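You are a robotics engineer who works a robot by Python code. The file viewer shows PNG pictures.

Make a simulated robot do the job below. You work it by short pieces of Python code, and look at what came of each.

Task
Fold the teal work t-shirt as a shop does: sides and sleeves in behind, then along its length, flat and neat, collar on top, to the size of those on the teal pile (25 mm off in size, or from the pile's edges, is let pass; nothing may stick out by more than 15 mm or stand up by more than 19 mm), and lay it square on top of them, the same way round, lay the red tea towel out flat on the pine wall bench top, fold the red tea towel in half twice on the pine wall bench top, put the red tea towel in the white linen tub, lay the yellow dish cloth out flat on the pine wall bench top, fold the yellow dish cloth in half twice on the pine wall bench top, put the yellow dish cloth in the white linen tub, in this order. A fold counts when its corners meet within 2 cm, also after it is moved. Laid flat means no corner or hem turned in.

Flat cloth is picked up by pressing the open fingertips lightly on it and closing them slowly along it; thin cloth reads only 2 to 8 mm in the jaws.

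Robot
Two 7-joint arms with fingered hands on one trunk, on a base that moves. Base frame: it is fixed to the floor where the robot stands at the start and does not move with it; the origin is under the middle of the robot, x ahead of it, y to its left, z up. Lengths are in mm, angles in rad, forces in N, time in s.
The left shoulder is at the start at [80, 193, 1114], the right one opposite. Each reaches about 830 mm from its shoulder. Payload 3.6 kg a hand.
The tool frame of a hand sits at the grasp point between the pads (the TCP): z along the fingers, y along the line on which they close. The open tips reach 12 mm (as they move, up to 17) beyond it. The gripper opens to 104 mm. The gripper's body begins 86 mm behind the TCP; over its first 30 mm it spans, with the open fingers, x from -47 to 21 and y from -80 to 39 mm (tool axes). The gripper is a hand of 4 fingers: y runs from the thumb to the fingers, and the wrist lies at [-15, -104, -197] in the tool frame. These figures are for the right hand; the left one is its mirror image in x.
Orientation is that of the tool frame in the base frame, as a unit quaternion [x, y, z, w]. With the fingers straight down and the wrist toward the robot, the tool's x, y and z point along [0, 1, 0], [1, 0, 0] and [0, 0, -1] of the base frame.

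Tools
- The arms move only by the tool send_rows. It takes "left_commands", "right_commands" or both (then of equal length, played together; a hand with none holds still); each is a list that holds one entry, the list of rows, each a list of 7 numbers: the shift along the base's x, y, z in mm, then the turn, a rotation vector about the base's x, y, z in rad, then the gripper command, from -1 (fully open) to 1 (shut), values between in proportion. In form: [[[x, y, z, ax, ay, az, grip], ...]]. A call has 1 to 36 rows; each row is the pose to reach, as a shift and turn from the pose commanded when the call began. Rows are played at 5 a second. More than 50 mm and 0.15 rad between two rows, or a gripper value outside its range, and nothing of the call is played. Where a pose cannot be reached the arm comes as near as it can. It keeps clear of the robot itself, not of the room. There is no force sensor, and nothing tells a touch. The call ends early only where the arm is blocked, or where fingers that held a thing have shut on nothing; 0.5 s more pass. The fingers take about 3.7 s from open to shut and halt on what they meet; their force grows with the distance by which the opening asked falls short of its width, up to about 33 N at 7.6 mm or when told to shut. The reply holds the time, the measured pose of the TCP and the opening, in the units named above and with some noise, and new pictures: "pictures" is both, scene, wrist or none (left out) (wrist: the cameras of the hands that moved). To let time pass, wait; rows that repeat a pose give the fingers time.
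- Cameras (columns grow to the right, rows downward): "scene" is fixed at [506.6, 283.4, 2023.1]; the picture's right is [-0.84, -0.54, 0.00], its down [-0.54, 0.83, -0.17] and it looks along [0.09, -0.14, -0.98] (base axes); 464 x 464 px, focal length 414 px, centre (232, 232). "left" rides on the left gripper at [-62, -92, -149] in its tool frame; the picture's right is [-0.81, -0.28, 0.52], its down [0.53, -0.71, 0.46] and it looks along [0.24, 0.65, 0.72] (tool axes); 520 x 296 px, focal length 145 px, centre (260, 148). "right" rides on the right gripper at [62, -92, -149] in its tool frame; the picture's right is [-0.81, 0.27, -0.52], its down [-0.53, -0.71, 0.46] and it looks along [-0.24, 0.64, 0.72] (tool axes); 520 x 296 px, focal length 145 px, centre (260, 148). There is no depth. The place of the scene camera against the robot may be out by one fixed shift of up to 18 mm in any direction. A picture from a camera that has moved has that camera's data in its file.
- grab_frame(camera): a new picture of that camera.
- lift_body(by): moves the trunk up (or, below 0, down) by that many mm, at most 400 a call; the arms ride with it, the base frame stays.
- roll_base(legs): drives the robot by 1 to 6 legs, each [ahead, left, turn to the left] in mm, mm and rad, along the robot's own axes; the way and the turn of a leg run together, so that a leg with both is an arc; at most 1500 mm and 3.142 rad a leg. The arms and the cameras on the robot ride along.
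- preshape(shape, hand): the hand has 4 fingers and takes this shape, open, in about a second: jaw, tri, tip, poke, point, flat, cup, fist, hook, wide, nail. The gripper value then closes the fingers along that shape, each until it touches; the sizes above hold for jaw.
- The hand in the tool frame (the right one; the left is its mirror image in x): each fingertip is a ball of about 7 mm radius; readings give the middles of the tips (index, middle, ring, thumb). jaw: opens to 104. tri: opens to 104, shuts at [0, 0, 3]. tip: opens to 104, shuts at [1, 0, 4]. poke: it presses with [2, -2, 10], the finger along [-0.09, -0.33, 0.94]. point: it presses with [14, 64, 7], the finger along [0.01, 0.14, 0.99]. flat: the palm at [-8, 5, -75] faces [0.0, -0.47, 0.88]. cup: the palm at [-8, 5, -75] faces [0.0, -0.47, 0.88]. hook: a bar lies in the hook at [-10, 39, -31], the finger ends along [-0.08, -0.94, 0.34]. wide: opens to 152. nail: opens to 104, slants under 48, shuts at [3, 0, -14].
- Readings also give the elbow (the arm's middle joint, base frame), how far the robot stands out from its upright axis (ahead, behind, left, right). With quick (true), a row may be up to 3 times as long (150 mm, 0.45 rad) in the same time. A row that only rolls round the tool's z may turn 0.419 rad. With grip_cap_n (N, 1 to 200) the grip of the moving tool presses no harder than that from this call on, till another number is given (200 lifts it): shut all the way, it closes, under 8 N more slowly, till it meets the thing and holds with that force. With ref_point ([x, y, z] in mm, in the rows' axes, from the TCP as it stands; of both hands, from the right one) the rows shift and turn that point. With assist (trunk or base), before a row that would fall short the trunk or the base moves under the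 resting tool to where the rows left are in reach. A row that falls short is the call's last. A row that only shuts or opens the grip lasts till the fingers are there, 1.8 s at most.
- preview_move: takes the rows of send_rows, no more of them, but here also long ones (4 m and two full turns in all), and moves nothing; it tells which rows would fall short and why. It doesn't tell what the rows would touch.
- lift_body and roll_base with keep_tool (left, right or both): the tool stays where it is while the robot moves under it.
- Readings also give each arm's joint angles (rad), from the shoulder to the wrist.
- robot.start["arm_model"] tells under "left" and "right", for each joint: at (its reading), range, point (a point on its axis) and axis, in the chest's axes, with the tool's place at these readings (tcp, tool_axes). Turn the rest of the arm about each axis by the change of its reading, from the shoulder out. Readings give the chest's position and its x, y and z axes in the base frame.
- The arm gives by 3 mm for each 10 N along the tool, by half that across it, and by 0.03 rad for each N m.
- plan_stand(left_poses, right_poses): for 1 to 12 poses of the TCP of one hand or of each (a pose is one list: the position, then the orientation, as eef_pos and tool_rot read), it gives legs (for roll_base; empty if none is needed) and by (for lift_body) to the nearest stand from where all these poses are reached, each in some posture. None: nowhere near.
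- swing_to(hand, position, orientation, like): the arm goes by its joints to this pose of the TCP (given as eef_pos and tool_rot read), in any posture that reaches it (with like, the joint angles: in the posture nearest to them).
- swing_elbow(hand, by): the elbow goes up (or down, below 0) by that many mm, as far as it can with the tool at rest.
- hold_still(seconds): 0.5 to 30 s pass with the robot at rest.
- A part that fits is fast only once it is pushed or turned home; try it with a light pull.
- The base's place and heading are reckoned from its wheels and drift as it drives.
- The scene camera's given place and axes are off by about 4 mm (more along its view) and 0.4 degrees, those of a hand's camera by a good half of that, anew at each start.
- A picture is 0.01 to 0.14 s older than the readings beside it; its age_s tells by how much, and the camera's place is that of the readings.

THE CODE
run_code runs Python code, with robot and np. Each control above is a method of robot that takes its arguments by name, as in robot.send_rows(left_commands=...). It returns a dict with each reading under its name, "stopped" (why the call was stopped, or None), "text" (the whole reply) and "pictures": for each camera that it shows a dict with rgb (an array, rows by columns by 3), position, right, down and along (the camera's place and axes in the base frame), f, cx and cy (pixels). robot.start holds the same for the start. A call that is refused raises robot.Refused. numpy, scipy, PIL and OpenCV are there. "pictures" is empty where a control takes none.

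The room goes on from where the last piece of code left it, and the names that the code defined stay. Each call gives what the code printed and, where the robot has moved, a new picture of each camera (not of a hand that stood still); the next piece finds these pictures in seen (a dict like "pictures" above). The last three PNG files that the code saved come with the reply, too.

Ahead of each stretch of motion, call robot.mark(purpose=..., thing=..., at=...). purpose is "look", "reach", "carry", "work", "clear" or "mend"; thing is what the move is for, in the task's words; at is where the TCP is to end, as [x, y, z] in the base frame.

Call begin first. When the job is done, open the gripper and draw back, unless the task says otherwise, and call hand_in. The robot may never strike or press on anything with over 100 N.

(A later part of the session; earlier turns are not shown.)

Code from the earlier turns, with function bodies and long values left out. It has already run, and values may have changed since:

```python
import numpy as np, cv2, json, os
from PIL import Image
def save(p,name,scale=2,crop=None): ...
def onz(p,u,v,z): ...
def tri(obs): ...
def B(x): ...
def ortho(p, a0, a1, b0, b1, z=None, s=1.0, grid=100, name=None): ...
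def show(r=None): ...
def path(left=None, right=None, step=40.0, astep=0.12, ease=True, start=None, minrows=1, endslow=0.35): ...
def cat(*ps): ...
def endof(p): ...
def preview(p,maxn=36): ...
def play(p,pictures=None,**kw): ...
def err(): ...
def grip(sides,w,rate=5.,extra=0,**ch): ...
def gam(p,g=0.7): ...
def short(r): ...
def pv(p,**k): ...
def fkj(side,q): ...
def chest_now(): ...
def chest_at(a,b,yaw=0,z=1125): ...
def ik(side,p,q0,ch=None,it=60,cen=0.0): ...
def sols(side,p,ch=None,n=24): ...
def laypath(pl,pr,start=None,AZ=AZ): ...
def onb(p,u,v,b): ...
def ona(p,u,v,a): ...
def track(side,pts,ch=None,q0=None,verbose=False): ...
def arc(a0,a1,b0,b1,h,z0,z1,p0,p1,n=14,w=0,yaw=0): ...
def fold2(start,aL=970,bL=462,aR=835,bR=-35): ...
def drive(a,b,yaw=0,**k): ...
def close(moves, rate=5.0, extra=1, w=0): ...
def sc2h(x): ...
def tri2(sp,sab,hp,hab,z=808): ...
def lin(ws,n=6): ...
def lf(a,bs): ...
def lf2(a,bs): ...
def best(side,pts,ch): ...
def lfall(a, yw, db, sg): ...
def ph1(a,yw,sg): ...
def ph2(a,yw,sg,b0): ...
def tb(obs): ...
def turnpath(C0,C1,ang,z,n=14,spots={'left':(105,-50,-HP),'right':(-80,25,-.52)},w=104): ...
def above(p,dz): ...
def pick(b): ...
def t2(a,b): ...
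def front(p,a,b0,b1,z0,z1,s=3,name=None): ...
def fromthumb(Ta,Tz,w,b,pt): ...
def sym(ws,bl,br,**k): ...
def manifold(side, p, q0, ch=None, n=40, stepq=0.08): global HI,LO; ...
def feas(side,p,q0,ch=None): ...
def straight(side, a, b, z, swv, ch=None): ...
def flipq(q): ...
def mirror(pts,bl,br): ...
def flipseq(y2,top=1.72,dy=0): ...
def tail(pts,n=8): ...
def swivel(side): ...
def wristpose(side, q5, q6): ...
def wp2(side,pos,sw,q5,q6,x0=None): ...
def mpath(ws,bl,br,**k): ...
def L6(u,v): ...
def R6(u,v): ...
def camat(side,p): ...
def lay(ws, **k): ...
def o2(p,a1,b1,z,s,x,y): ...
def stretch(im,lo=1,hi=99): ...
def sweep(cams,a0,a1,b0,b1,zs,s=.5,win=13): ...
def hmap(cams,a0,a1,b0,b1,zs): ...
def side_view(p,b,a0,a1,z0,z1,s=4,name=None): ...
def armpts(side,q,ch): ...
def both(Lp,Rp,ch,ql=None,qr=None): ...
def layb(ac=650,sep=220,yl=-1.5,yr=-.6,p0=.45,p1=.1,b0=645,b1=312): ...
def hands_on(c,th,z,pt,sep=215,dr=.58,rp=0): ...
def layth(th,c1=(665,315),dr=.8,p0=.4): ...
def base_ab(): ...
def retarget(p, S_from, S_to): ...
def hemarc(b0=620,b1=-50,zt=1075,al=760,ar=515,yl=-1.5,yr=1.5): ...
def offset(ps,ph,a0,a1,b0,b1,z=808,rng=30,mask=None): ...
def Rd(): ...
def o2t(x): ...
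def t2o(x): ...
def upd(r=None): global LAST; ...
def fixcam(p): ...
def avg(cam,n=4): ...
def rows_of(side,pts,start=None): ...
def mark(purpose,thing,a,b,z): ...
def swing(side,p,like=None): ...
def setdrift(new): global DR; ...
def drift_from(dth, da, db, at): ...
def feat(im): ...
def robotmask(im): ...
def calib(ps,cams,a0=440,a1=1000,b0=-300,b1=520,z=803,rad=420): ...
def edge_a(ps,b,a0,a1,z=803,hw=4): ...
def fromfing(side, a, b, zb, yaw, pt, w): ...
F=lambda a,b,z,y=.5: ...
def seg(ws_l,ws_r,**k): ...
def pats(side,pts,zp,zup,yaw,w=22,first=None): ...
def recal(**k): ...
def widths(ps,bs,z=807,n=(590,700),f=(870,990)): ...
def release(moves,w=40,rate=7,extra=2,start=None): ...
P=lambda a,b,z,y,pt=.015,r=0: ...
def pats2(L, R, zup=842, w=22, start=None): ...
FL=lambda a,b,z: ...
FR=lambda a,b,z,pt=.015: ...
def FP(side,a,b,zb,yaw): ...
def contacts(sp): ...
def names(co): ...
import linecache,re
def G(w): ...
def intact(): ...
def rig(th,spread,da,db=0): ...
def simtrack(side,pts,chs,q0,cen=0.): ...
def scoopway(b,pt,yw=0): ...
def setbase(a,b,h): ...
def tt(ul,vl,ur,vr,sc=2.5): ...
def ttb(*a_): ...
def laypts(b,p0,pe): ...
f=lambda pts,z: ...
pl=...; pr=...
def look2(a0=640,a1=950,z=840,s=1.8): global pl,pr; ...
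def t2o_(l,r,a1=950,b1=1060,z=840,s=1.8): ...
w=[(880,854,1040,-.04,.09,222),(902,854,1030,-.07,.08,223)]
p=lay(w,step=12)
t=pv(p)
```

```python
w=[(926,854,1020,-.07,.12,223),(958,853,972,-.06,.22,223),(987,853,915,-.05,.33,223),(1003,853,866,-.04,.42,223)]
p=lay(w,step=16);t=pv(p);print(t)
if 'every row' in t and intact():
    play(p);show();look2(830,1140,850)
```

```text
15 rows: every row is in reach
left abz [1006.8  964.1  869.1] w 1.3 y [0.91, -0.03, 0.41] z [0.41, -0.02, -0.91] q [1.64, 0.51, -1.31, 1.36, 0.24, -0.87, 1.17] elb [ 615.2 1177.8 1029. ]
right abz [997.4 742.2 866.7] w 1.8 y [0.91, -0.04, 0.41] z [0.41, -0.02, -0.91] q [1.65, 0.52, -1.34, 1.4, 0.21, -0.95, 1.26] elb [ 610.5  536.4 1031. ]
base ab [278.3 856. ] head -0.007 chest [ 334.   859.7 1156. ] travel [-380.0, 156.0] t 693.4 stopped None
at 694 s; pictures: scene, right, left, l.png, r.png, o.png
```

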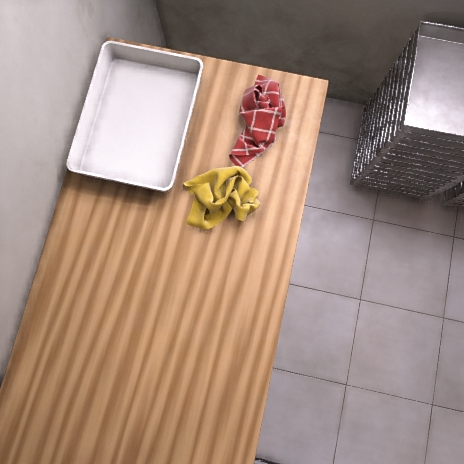

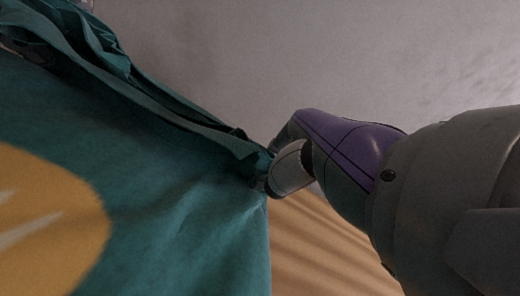

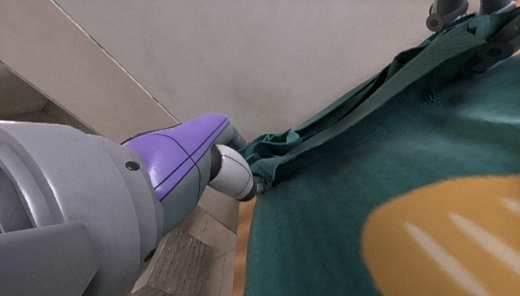

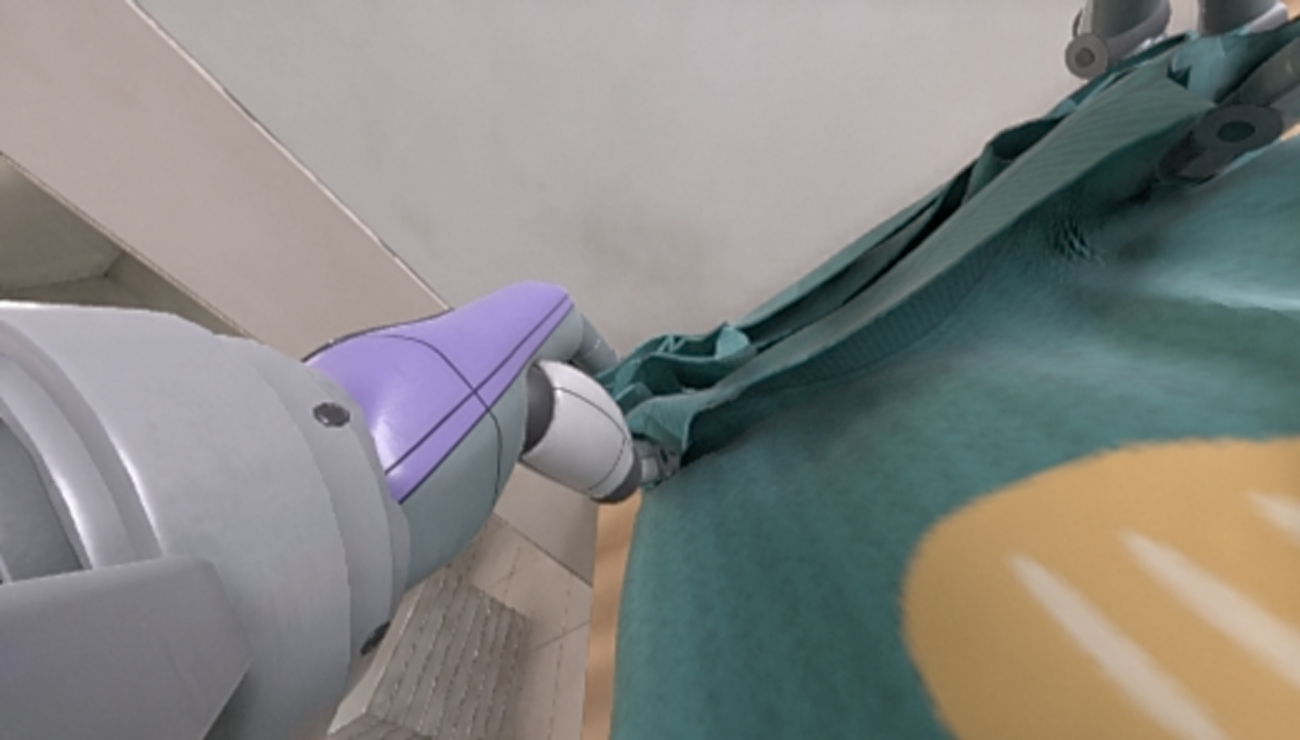

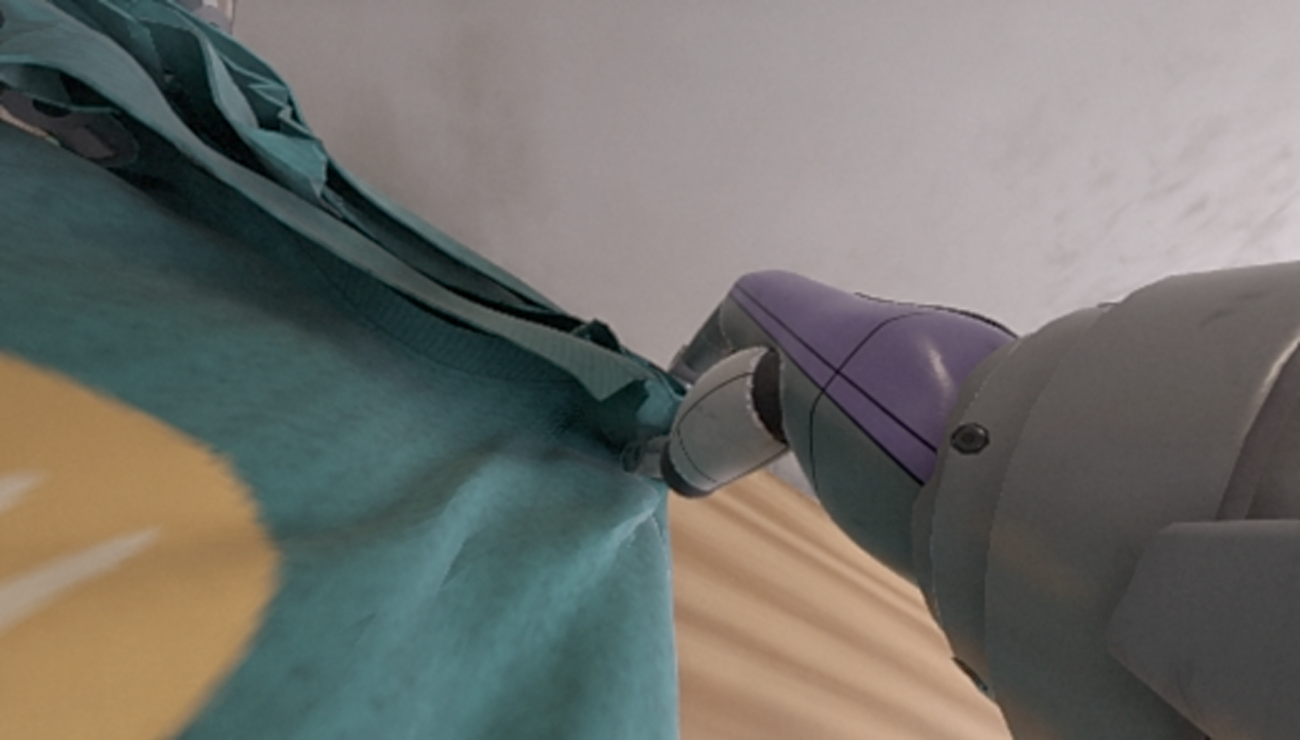

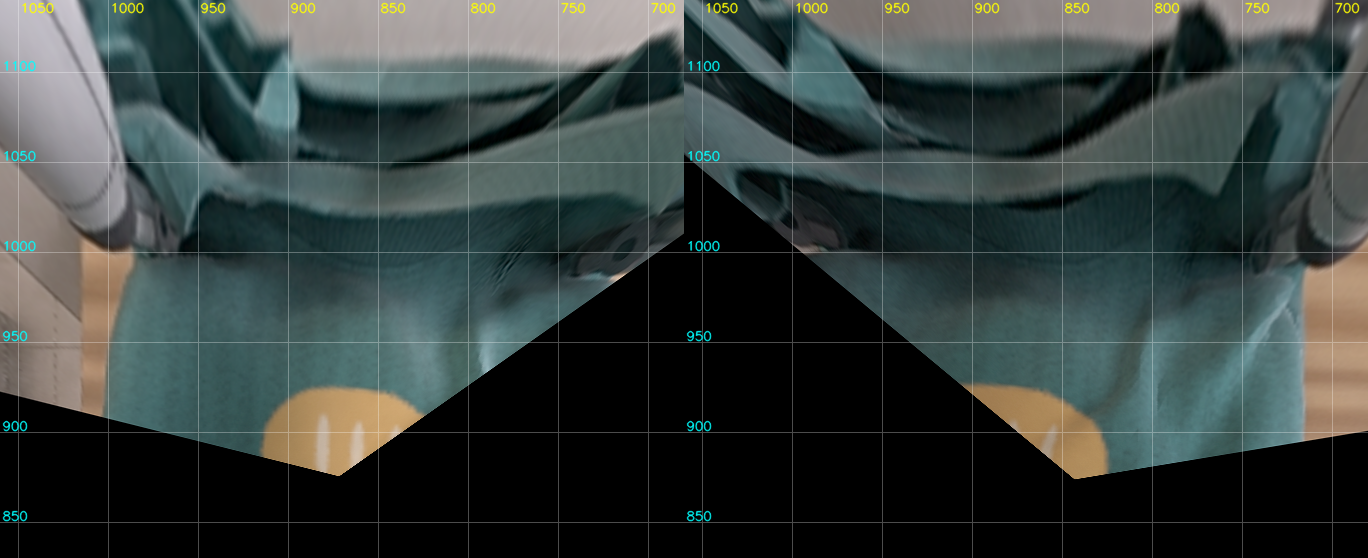

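```python
p1=release({'left':dict(a=1030,z=889),'right':dict(a=1021,z=884)},w=46,rate=7,extra=1)
p2=path(left=[dict(a=1060,z=891,pitch=.47),dict(a=1092,z=892,pitch=.52)],right=[dict(a=1055,z=886,pitch=.47),dict(a=1090,z=886,pitch=.52)],start=endof(p1),step=14)
p3=path(left=[dict(a=1080,z=935,pitch=.5),dict(a=1000,b=960,z=975,pitch=.3),dict(a=850,b=950,z=975,pitch=.1,yaw=0)],right=[dict(a=1078,z=930,pitch=.5),dict(a=998,b=748,z=975,pitch=.3),dict(a=850,b=758,z=975,pitch=.1,yaw=0)],start=endof(p2),step=40)
t=pv(cat(p1,p2,p3));print(t)
if 'every row' in t and intact():
    mark('clear','teal work t-shirt',850,950,975)
    play(cat(p1,p2,p3));show();look2(660,1140,858,1.8)
```

```text
24 rows: every row is in reach
left abz [849.5 950.2 975.3] w 46.8 y [0.99, -0.0, 0.1] z [0.1, -0.0, -0.99] q [1.88, 0.68, -1.27, 1.96, 0.78, -1.52, 1.19] elb [ 609.8 1225.4 1101. ]
right abz [848.7 757.9 974.8] w 45.2 y [0.99, -0.0, 0.1] z [0.1, 0.0, -0.99] q [1.87, 0.7, -1.26, 1.97, 0.78, -1.51, 1.17] elb [ 602.7  486.6 1100. ]
base ab [278.3 856. ] head -0.007 chest [ 334.5  859.8 1156.5] travel [-380.0, 156.0] t 702.8 stopped None
at 703 s; pictures: scene, right, left, l.png, r.png, o.png
```

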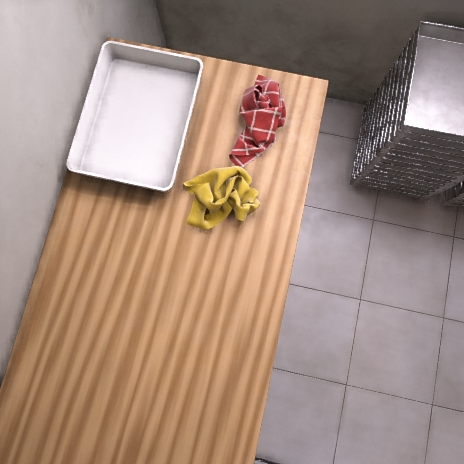

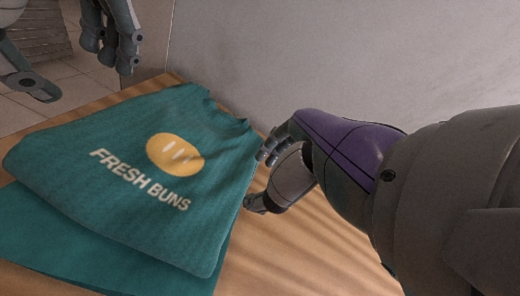

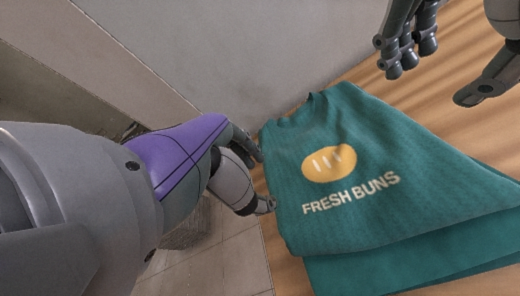

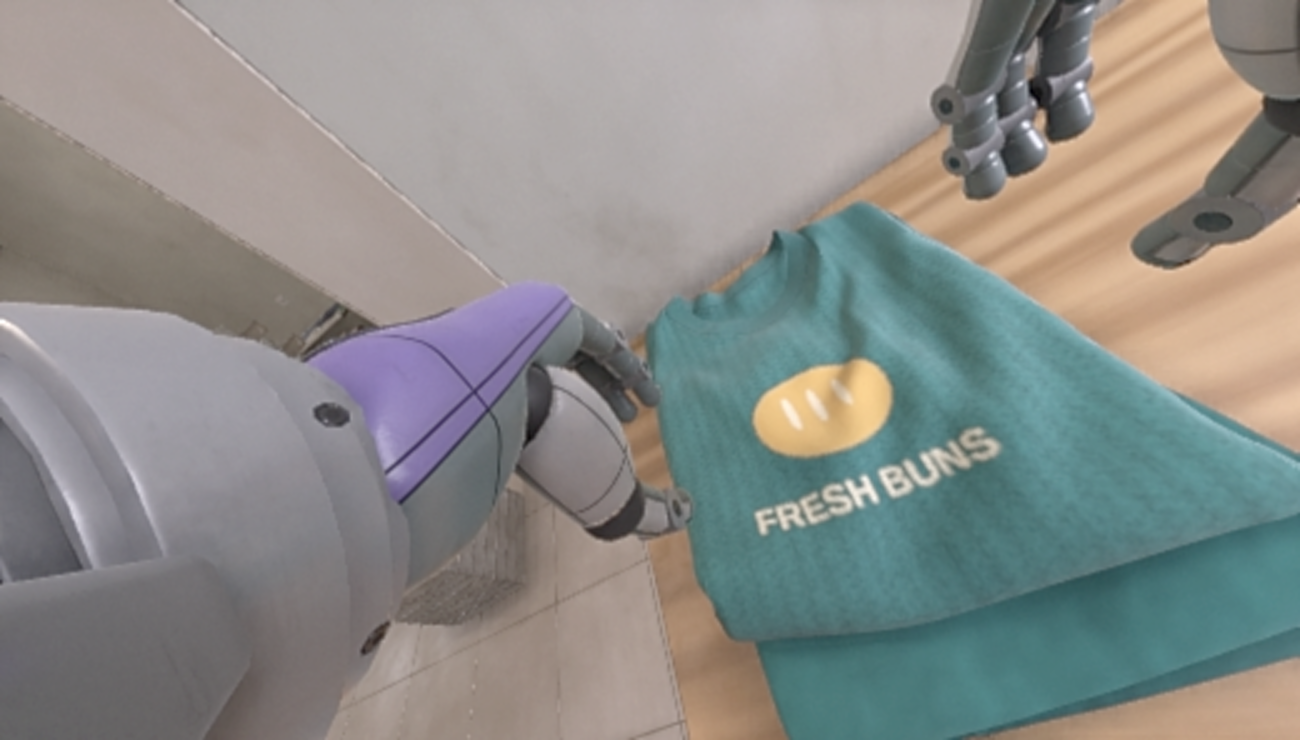

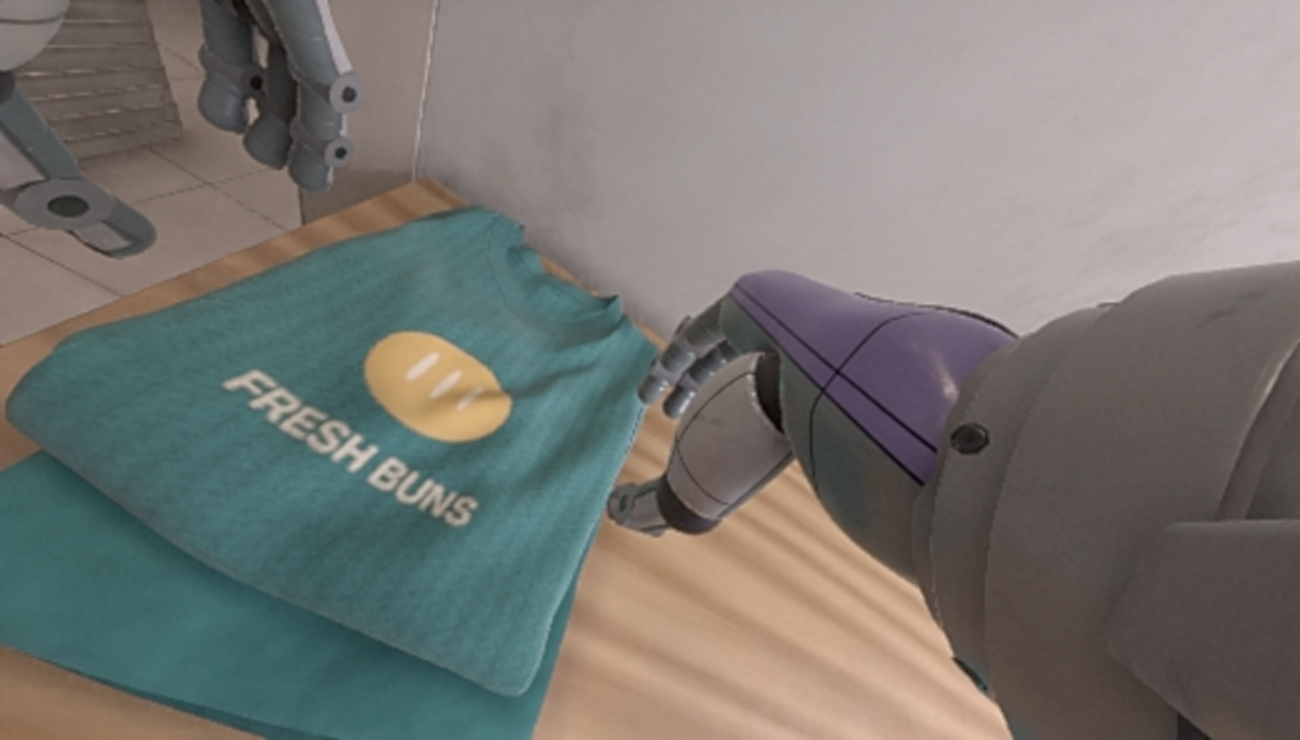

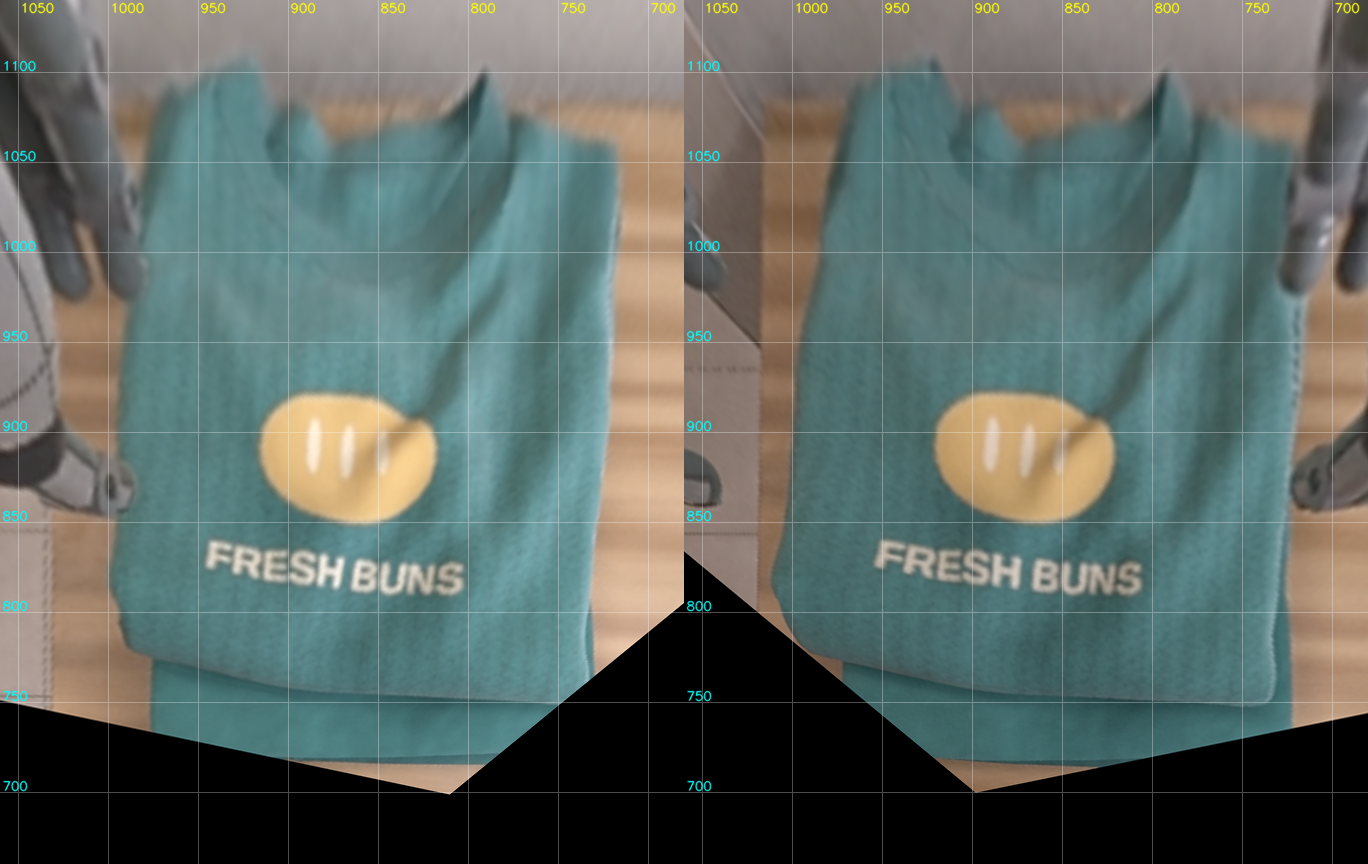

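```python
LA,RA=pl,pr
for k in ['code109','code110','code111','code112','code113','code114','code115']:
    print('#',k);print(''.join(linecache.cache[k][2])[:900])
hmap([pl,pr],740,1120,710,1010,np.arange(835,900,1.))
```

```text
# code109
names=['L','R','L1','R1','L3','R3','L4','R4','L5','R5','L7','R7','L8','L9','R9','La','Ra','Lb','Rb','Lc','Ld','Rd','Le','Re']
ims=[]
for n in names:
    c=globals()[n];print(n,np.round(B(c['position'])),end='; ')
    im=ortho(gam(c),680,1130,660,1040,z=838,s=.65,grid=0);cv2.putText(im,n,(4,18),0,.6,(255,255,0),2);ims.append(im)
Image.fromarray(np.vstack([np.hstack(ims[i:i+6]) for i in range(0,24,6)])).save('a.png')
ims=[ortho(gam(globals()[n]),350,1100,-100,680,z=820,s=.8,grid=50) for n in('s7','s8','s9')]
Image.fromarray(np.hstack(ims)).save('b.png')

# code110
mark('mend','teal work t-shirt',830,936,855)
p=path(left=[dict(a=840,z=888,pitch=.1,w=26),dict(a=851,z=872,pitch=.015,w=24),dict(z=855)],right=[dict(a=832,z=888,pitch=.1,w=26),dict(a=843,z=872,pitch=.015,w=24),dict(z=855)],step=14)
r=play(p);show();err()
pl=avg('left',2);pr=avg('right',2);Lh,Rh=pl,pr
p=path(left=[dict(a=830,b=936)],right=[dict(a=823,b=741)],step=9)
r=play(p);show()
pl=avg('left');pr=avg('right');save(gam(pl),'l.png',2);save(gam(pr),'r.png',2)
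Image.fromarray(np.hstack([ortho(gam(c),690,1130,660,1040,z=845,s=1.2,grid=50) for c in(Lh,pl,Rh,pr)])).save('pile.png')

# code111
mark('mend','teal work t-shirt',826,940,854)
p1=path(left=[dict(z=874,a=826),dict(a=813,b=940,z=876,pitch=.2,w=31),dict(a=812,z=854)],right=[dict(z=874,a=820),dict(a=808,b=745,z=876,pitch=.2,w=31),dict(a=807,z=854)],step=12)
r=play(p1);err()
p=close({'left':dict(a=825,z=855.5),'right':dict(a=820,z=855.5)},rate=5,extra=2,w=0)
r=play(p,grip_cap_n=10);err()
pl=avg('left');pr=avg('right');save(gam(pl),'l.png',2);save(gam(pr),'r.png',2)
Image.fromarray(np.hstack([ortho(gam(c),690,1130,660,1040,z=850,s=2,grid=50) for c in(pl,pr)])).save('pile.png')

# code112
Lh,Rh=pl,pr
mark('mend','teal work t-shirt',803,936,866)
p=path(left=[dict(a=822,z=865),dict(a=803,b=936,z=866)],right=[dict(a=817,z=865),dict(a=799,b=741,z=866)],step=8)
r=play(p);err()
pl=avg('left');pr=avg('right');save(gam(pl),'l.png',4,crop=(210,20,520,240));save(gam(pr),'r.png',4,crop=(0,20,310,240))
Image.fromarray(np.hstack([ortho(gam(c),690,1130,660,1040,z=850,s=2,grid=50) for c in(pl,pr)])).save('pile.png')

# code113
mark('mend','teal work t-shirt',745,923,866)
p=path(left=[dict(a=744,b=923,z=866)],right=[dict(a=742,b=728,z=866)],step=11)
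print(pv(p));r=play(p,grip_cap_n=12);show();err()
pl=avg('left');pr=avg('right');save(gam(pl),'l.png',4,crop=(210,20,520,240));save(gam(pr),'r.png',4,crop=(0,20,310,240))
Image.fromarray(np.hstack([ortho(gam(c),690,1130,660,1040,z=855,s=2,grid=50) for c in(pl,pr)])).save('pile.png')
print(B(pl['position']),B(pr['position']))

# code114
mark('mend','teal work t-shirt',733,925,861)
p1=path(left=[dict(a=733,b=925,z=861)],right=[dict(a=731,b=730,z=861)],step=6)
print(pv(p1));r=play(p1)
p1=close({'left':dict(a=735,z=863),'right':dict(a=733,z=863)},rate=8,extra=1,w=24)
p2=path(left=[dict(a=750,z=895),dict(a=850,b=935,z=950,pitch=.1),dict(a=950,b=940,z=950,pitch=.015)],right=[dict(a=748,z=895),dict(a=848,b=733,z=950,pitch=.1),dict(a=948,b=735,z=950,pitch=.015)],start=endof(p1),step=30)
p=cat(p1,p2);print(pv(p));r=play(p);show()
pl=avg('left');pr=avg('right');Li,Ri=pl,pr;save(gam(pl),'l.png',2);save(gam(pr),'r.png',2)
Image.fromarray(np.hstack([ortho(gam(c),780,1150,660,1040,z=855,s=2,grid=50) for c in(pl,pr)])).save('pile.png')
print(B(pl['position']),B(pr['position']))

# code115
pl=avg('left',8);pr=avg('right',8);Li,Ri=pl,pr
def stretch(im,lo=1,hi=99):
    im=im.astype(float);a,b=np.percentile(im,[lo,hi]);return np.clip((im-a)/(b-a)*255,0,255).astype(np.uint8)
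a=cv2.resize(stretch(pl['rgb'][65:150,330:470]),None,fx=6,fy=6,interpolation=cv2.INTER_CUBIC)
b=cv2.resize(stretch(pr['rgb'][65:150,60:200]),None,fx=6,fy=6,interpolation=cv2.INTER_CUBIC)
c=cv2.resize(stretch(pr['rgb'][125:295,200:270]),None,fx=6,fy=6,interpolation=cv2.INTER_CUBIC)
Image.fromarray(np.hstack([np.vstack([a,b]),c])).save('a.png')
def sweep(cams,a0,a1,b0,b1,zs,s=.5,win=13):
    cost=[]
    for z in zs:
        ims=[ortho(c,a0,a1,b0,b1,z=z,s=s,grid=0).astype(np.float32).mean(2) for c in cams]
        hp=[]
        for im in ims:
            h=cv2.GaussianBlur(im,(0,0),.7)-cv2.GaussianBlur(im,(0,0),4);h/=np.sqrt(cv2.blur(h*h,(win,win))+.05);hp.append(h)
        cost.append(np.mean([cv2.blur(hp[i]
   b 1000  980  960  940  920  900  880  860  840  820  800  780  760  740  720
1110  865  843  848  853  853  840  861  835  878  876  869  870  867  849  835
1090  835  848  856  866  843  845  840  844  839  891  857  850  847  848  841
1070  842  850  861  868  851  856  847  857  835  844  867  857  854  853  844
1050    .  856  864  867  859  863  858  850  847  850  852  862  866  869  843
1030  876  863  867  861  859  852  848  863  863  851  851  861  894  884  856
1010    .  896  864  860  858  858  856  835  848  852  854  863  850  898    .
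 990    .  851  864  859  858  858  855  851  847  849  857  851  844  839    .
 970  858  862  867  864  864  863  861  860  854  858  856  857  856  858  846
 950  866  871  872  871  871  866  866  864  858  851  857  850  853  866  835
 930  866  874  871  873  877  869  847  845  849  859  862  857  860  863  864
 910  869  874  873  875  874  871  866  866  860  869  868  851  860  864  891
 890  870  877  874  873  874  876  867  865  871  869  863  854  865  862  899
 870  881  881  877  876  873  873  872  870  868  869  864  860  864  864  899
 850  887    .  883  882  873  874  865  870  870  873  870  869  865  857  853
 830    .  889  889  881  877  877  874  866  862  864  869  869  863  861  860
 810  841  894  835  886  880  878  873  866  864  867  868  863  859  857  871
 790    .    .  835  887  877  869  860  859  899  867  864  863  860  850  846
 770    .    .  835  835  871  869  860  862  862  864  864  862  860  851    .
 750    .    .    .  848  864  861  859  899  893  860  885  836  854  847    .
at 703 s; pictures: none, as the robot has not moved
```

```python
tq=lambda l,r:t2o_(l,r,1140,1060,858,1.8)
for nm,l,r in [('F',(213,556),(884,556)),('H',(329,574),(1008,574)),('S',(449,580),(1128,580)),('stripeL',(314,446),(991,445)),('rtip',(486,68),(1168,70)),('ltip',(250,57),(935,60)),('rsh',(616,146),(1292,143)),('lsh',(170,88),(856,86)),('pile mid edge',(400,757),(1090,760))]: print(nm,tq(l,r))
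Image.fromarray(np.hstack([ortho(gam(c,.7),690,860,700,1020,z=839,s=2.4,grid=25) for c in(pl,pr)])).save('o.png')
Image.fromarray(np.hstack([ortho(gam(c,.7),540,860,560,760,z=801,s=2.4,grid=25) for c in(pl,pr)])).save('o2.png')
def bias(cams,a0,a1,b0,b1,zs=np.arange(780,830,1.)):
    Z,C_=sweep(cams,a0,a1,b0,b1,zs);return np.median(Z[C_>.5]),(C_>.5).mean()
print(bias([pl,pr],850,1100,560,690))
```

```text
F ([823.0, 937.0, 882.0], [0.0, 0.0])
H ([818.0, 878.0, 868.0], [0.0, 0.0])
S ([815.0, 814.0, 868.0], [0.0, 0.0])
stripeL ([885.0, 886.0, 871.0], [0.2, 0.2])
rtip ([1097.0, 791.0, 861.0], [0.3, 0.3])
ltip ([1109.0, 921.0, 857.0], [0.5, 0.5])
rsh ([1039.0, 729.0, 874.0], [0.5, 0.5])
lsh ([1098.0, 967.0, 853.0], [0.3, 0.3])
pile mid edge ([718.0, 835.0, 846.0], [0.9, 0.9])
(np.float64(795.0), np.float64(0.35975384615384615))
at 703 s; pictures: o.png, o2.png
```

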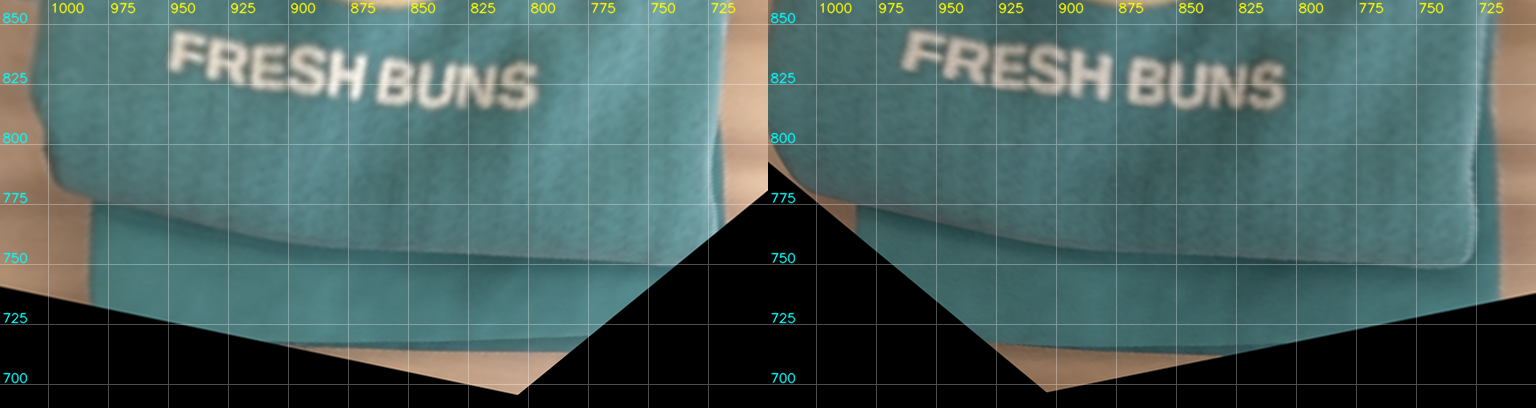

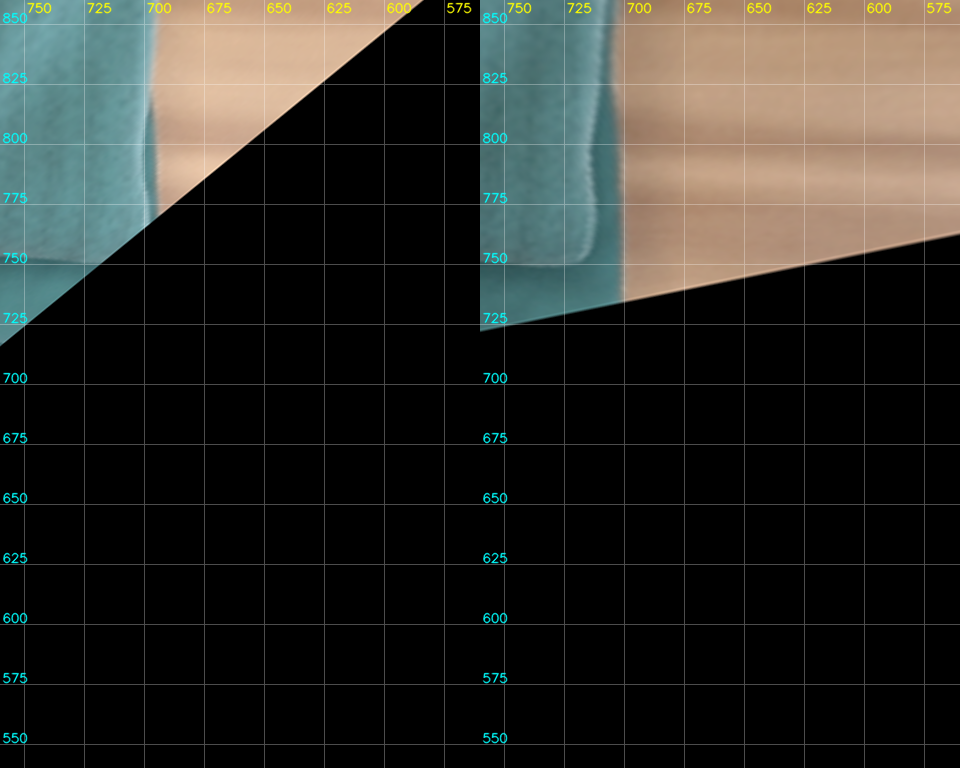

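```python
p1=path(left=[dict(a=800,b=954,z=925,pitch=.3,w=40),dict(a=780,b=954,z=888,pitch=.45,w=36,yaw=-.1),dict(z=859.5)],right=[dict(a=785,b=760,z=925,pitch=.3,w=40),dict(a=760,b=760,z=888,pitch=.45,w=36,yaw=-.04),dict(z=859)],step=25)
t=pv(p1);print(t)
if 'every row' in t and intact():
    mark('mend','teal work t-shirt',780,954,859.5)
    play(p1);err()
    p2=close({'left':dict(a=794,b=952.5,z=856),'right':dict(a=774,b=759.5,z=855.5)},rate=5,extra=2)
    play(p2,grip_cap_n=14);err();look2(690,1140,858,1.8)
```

```text
8 rows: every row is in reach
left cmd [780.  954.  859.5] [-0.1, 0.45, -0.01] err [-0.6 -0.4  1.6] [-0.005, 0.002, 0.002] w 34.6 tips [[-5.7, 25.1, 3.2], [10.9, 25.7, 4.0], [28.0, 26.1, -0.3], [-0.1, -25.1, 3.4]]
right cmd [760. 760. 859.] [-0.04, 0.45, -0.0] err [-2.1  0.4  0.8] [-0.001, 0.001, 0.005] w 34.8 tips [[6.0, 24.9, 4.4], [-10.9, 24.7, 4.4], [-28.3, 26.6, 1.4], [-0.1, -25.0, 2.9]]
left cmd [794.  952.5 856. ] [-0.1, 0.45, -0.01] err [-1.6 -0.3  2.9] [-0.006, 0.003, 0.005] w 14.8 tips [[-6.3, 11.9, 2.6], [11.6, 13.0, 3.5], [28.0, 10.3, 1.0], [0.0, -5.8, -0.1]]
right cmd [774.  759.5 855.5] [-0.04, 0.45, -0.0] err [-1.7 -0.6  2.1] [-0.001, 0.002, 0.004] w 10.1 tips [[6.1, 12.2, 4.4], [-10.9, 11.1, 3.1], [-28.8, 7.2, 0.8], [1.3, -5.6, 0.7]]
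at 707 s; pictures: scene, right, left, l.png, r.png, o.png
```

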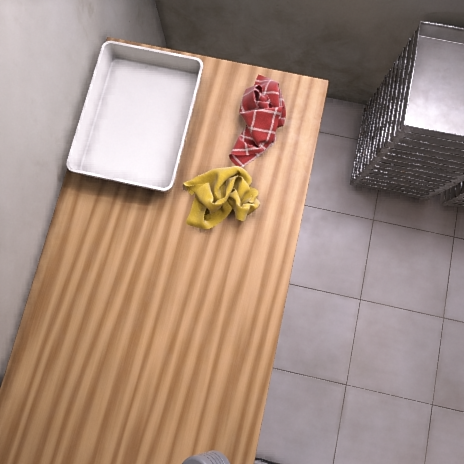

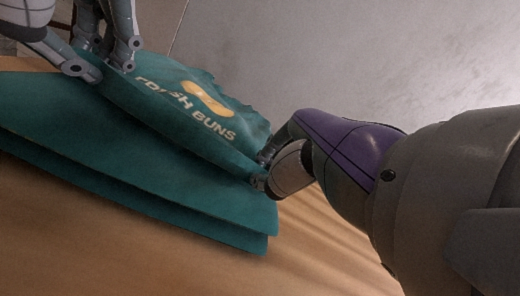

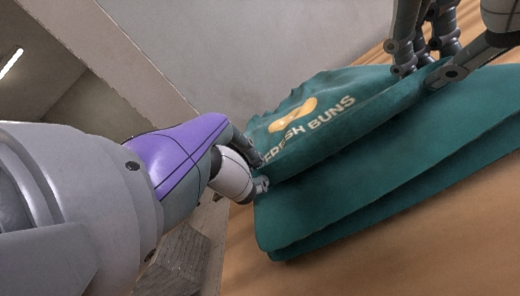

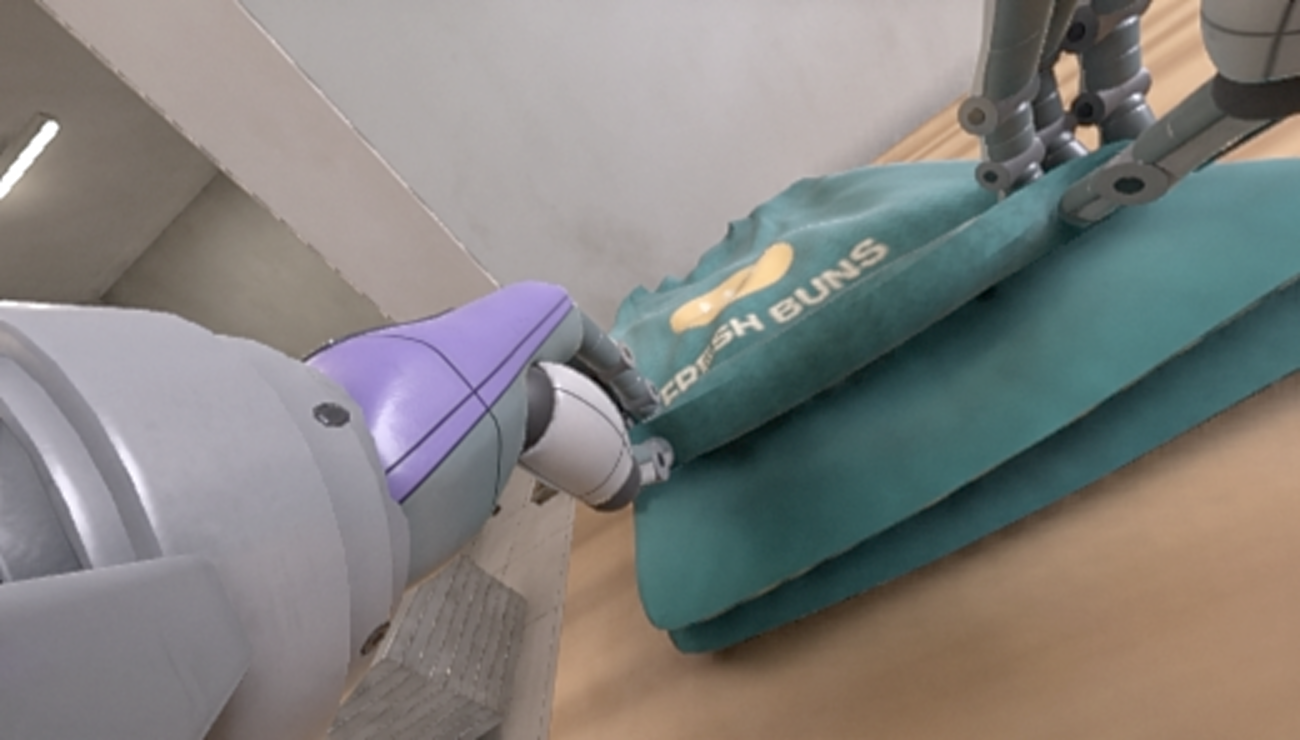

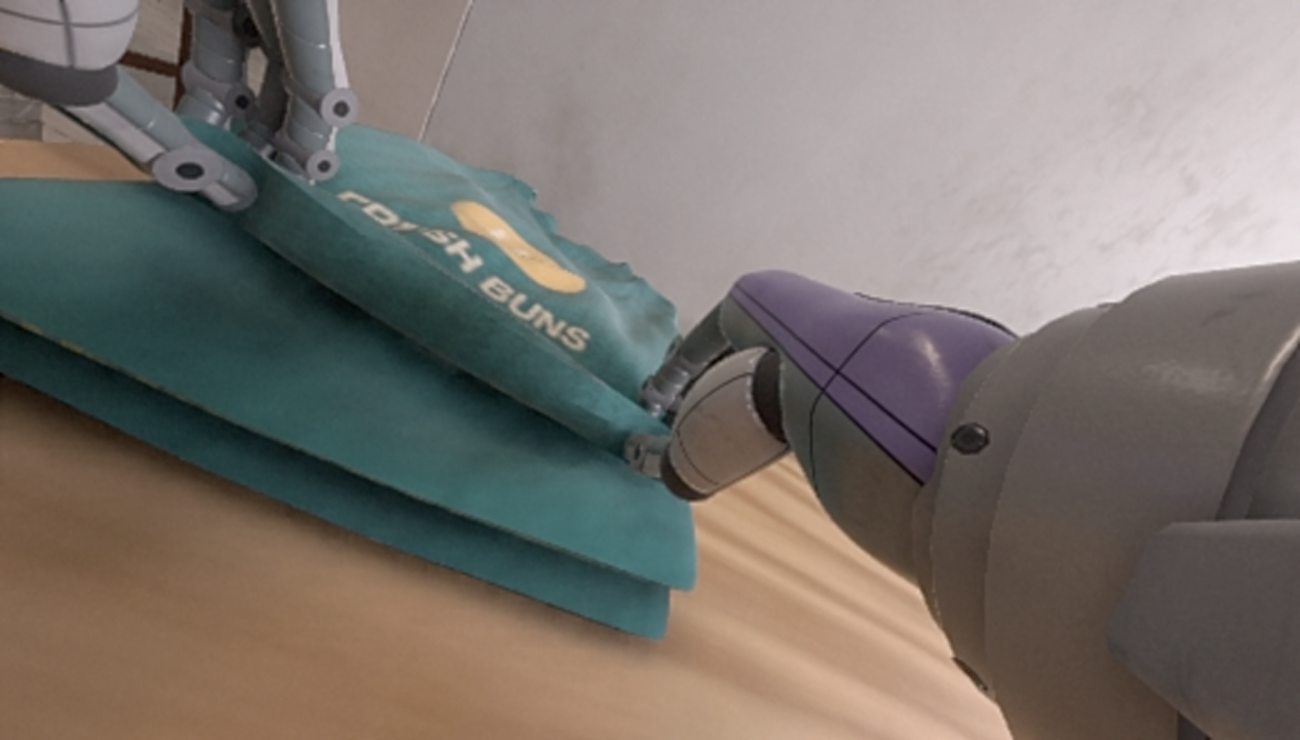

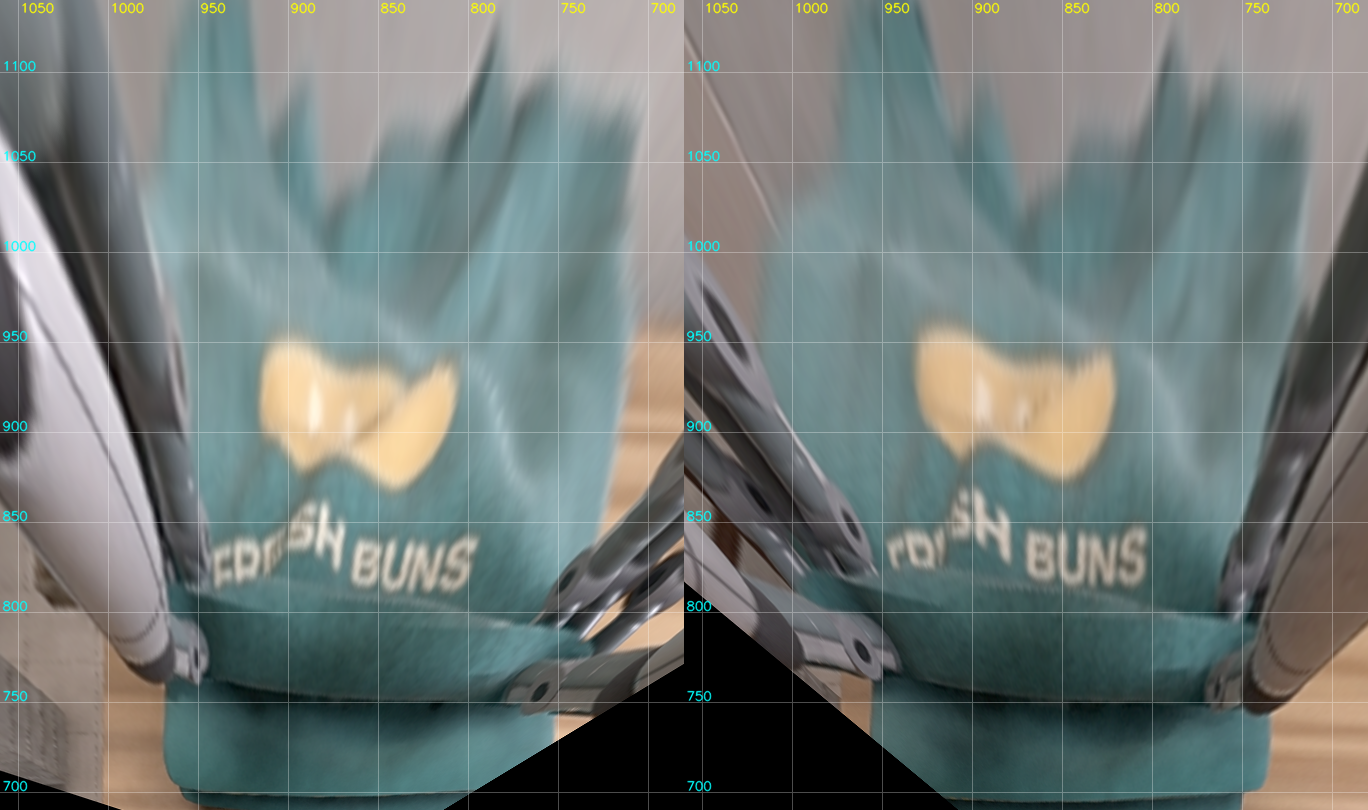

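```python
p1=path(left=[dict(a=788,b=951,z=868),dict(a=742,b=939,z=868,yaw=0)],right=[dict(a=770,b=758,z=867),dict(a=739,b=744,z=867,yaw=.04)],step=9)
t=pv(p1);print(t)
if 'every row' in t and intact():
    mark('mend','teal work t-shirt',742,939,868)
    play(p1);err();look2(690,1140,866,1.8)
```

```text
9 rows: every row is in reach
left cmd [742. 939. 868.] [-0.0, 0.45, -0.01] err [0.2 0.1 0.7] [-0.006, 0.003, 0.001] w 10.7 tips [[-4.6, 10.6, 3.3], [10.6, 11.4, 2.6], [26.9, 8.4, 0.2], [0.0, -5.8, -0.1]]
right cmd [739. 744. 867.] [0.04, 0.45, -0.0] err [-1.   0.   0.4] [0.001, 0.0, 0.004] w 8.6 tips [[6.1, 12.2, 4.4], [-10.9, 11.1, 3.1], [-27.9, 5.8, 1.1], [1.3, -5.6, 0.7]]
at 710 s; pictures: scene, right, left, l.png, r.png, o.png
```

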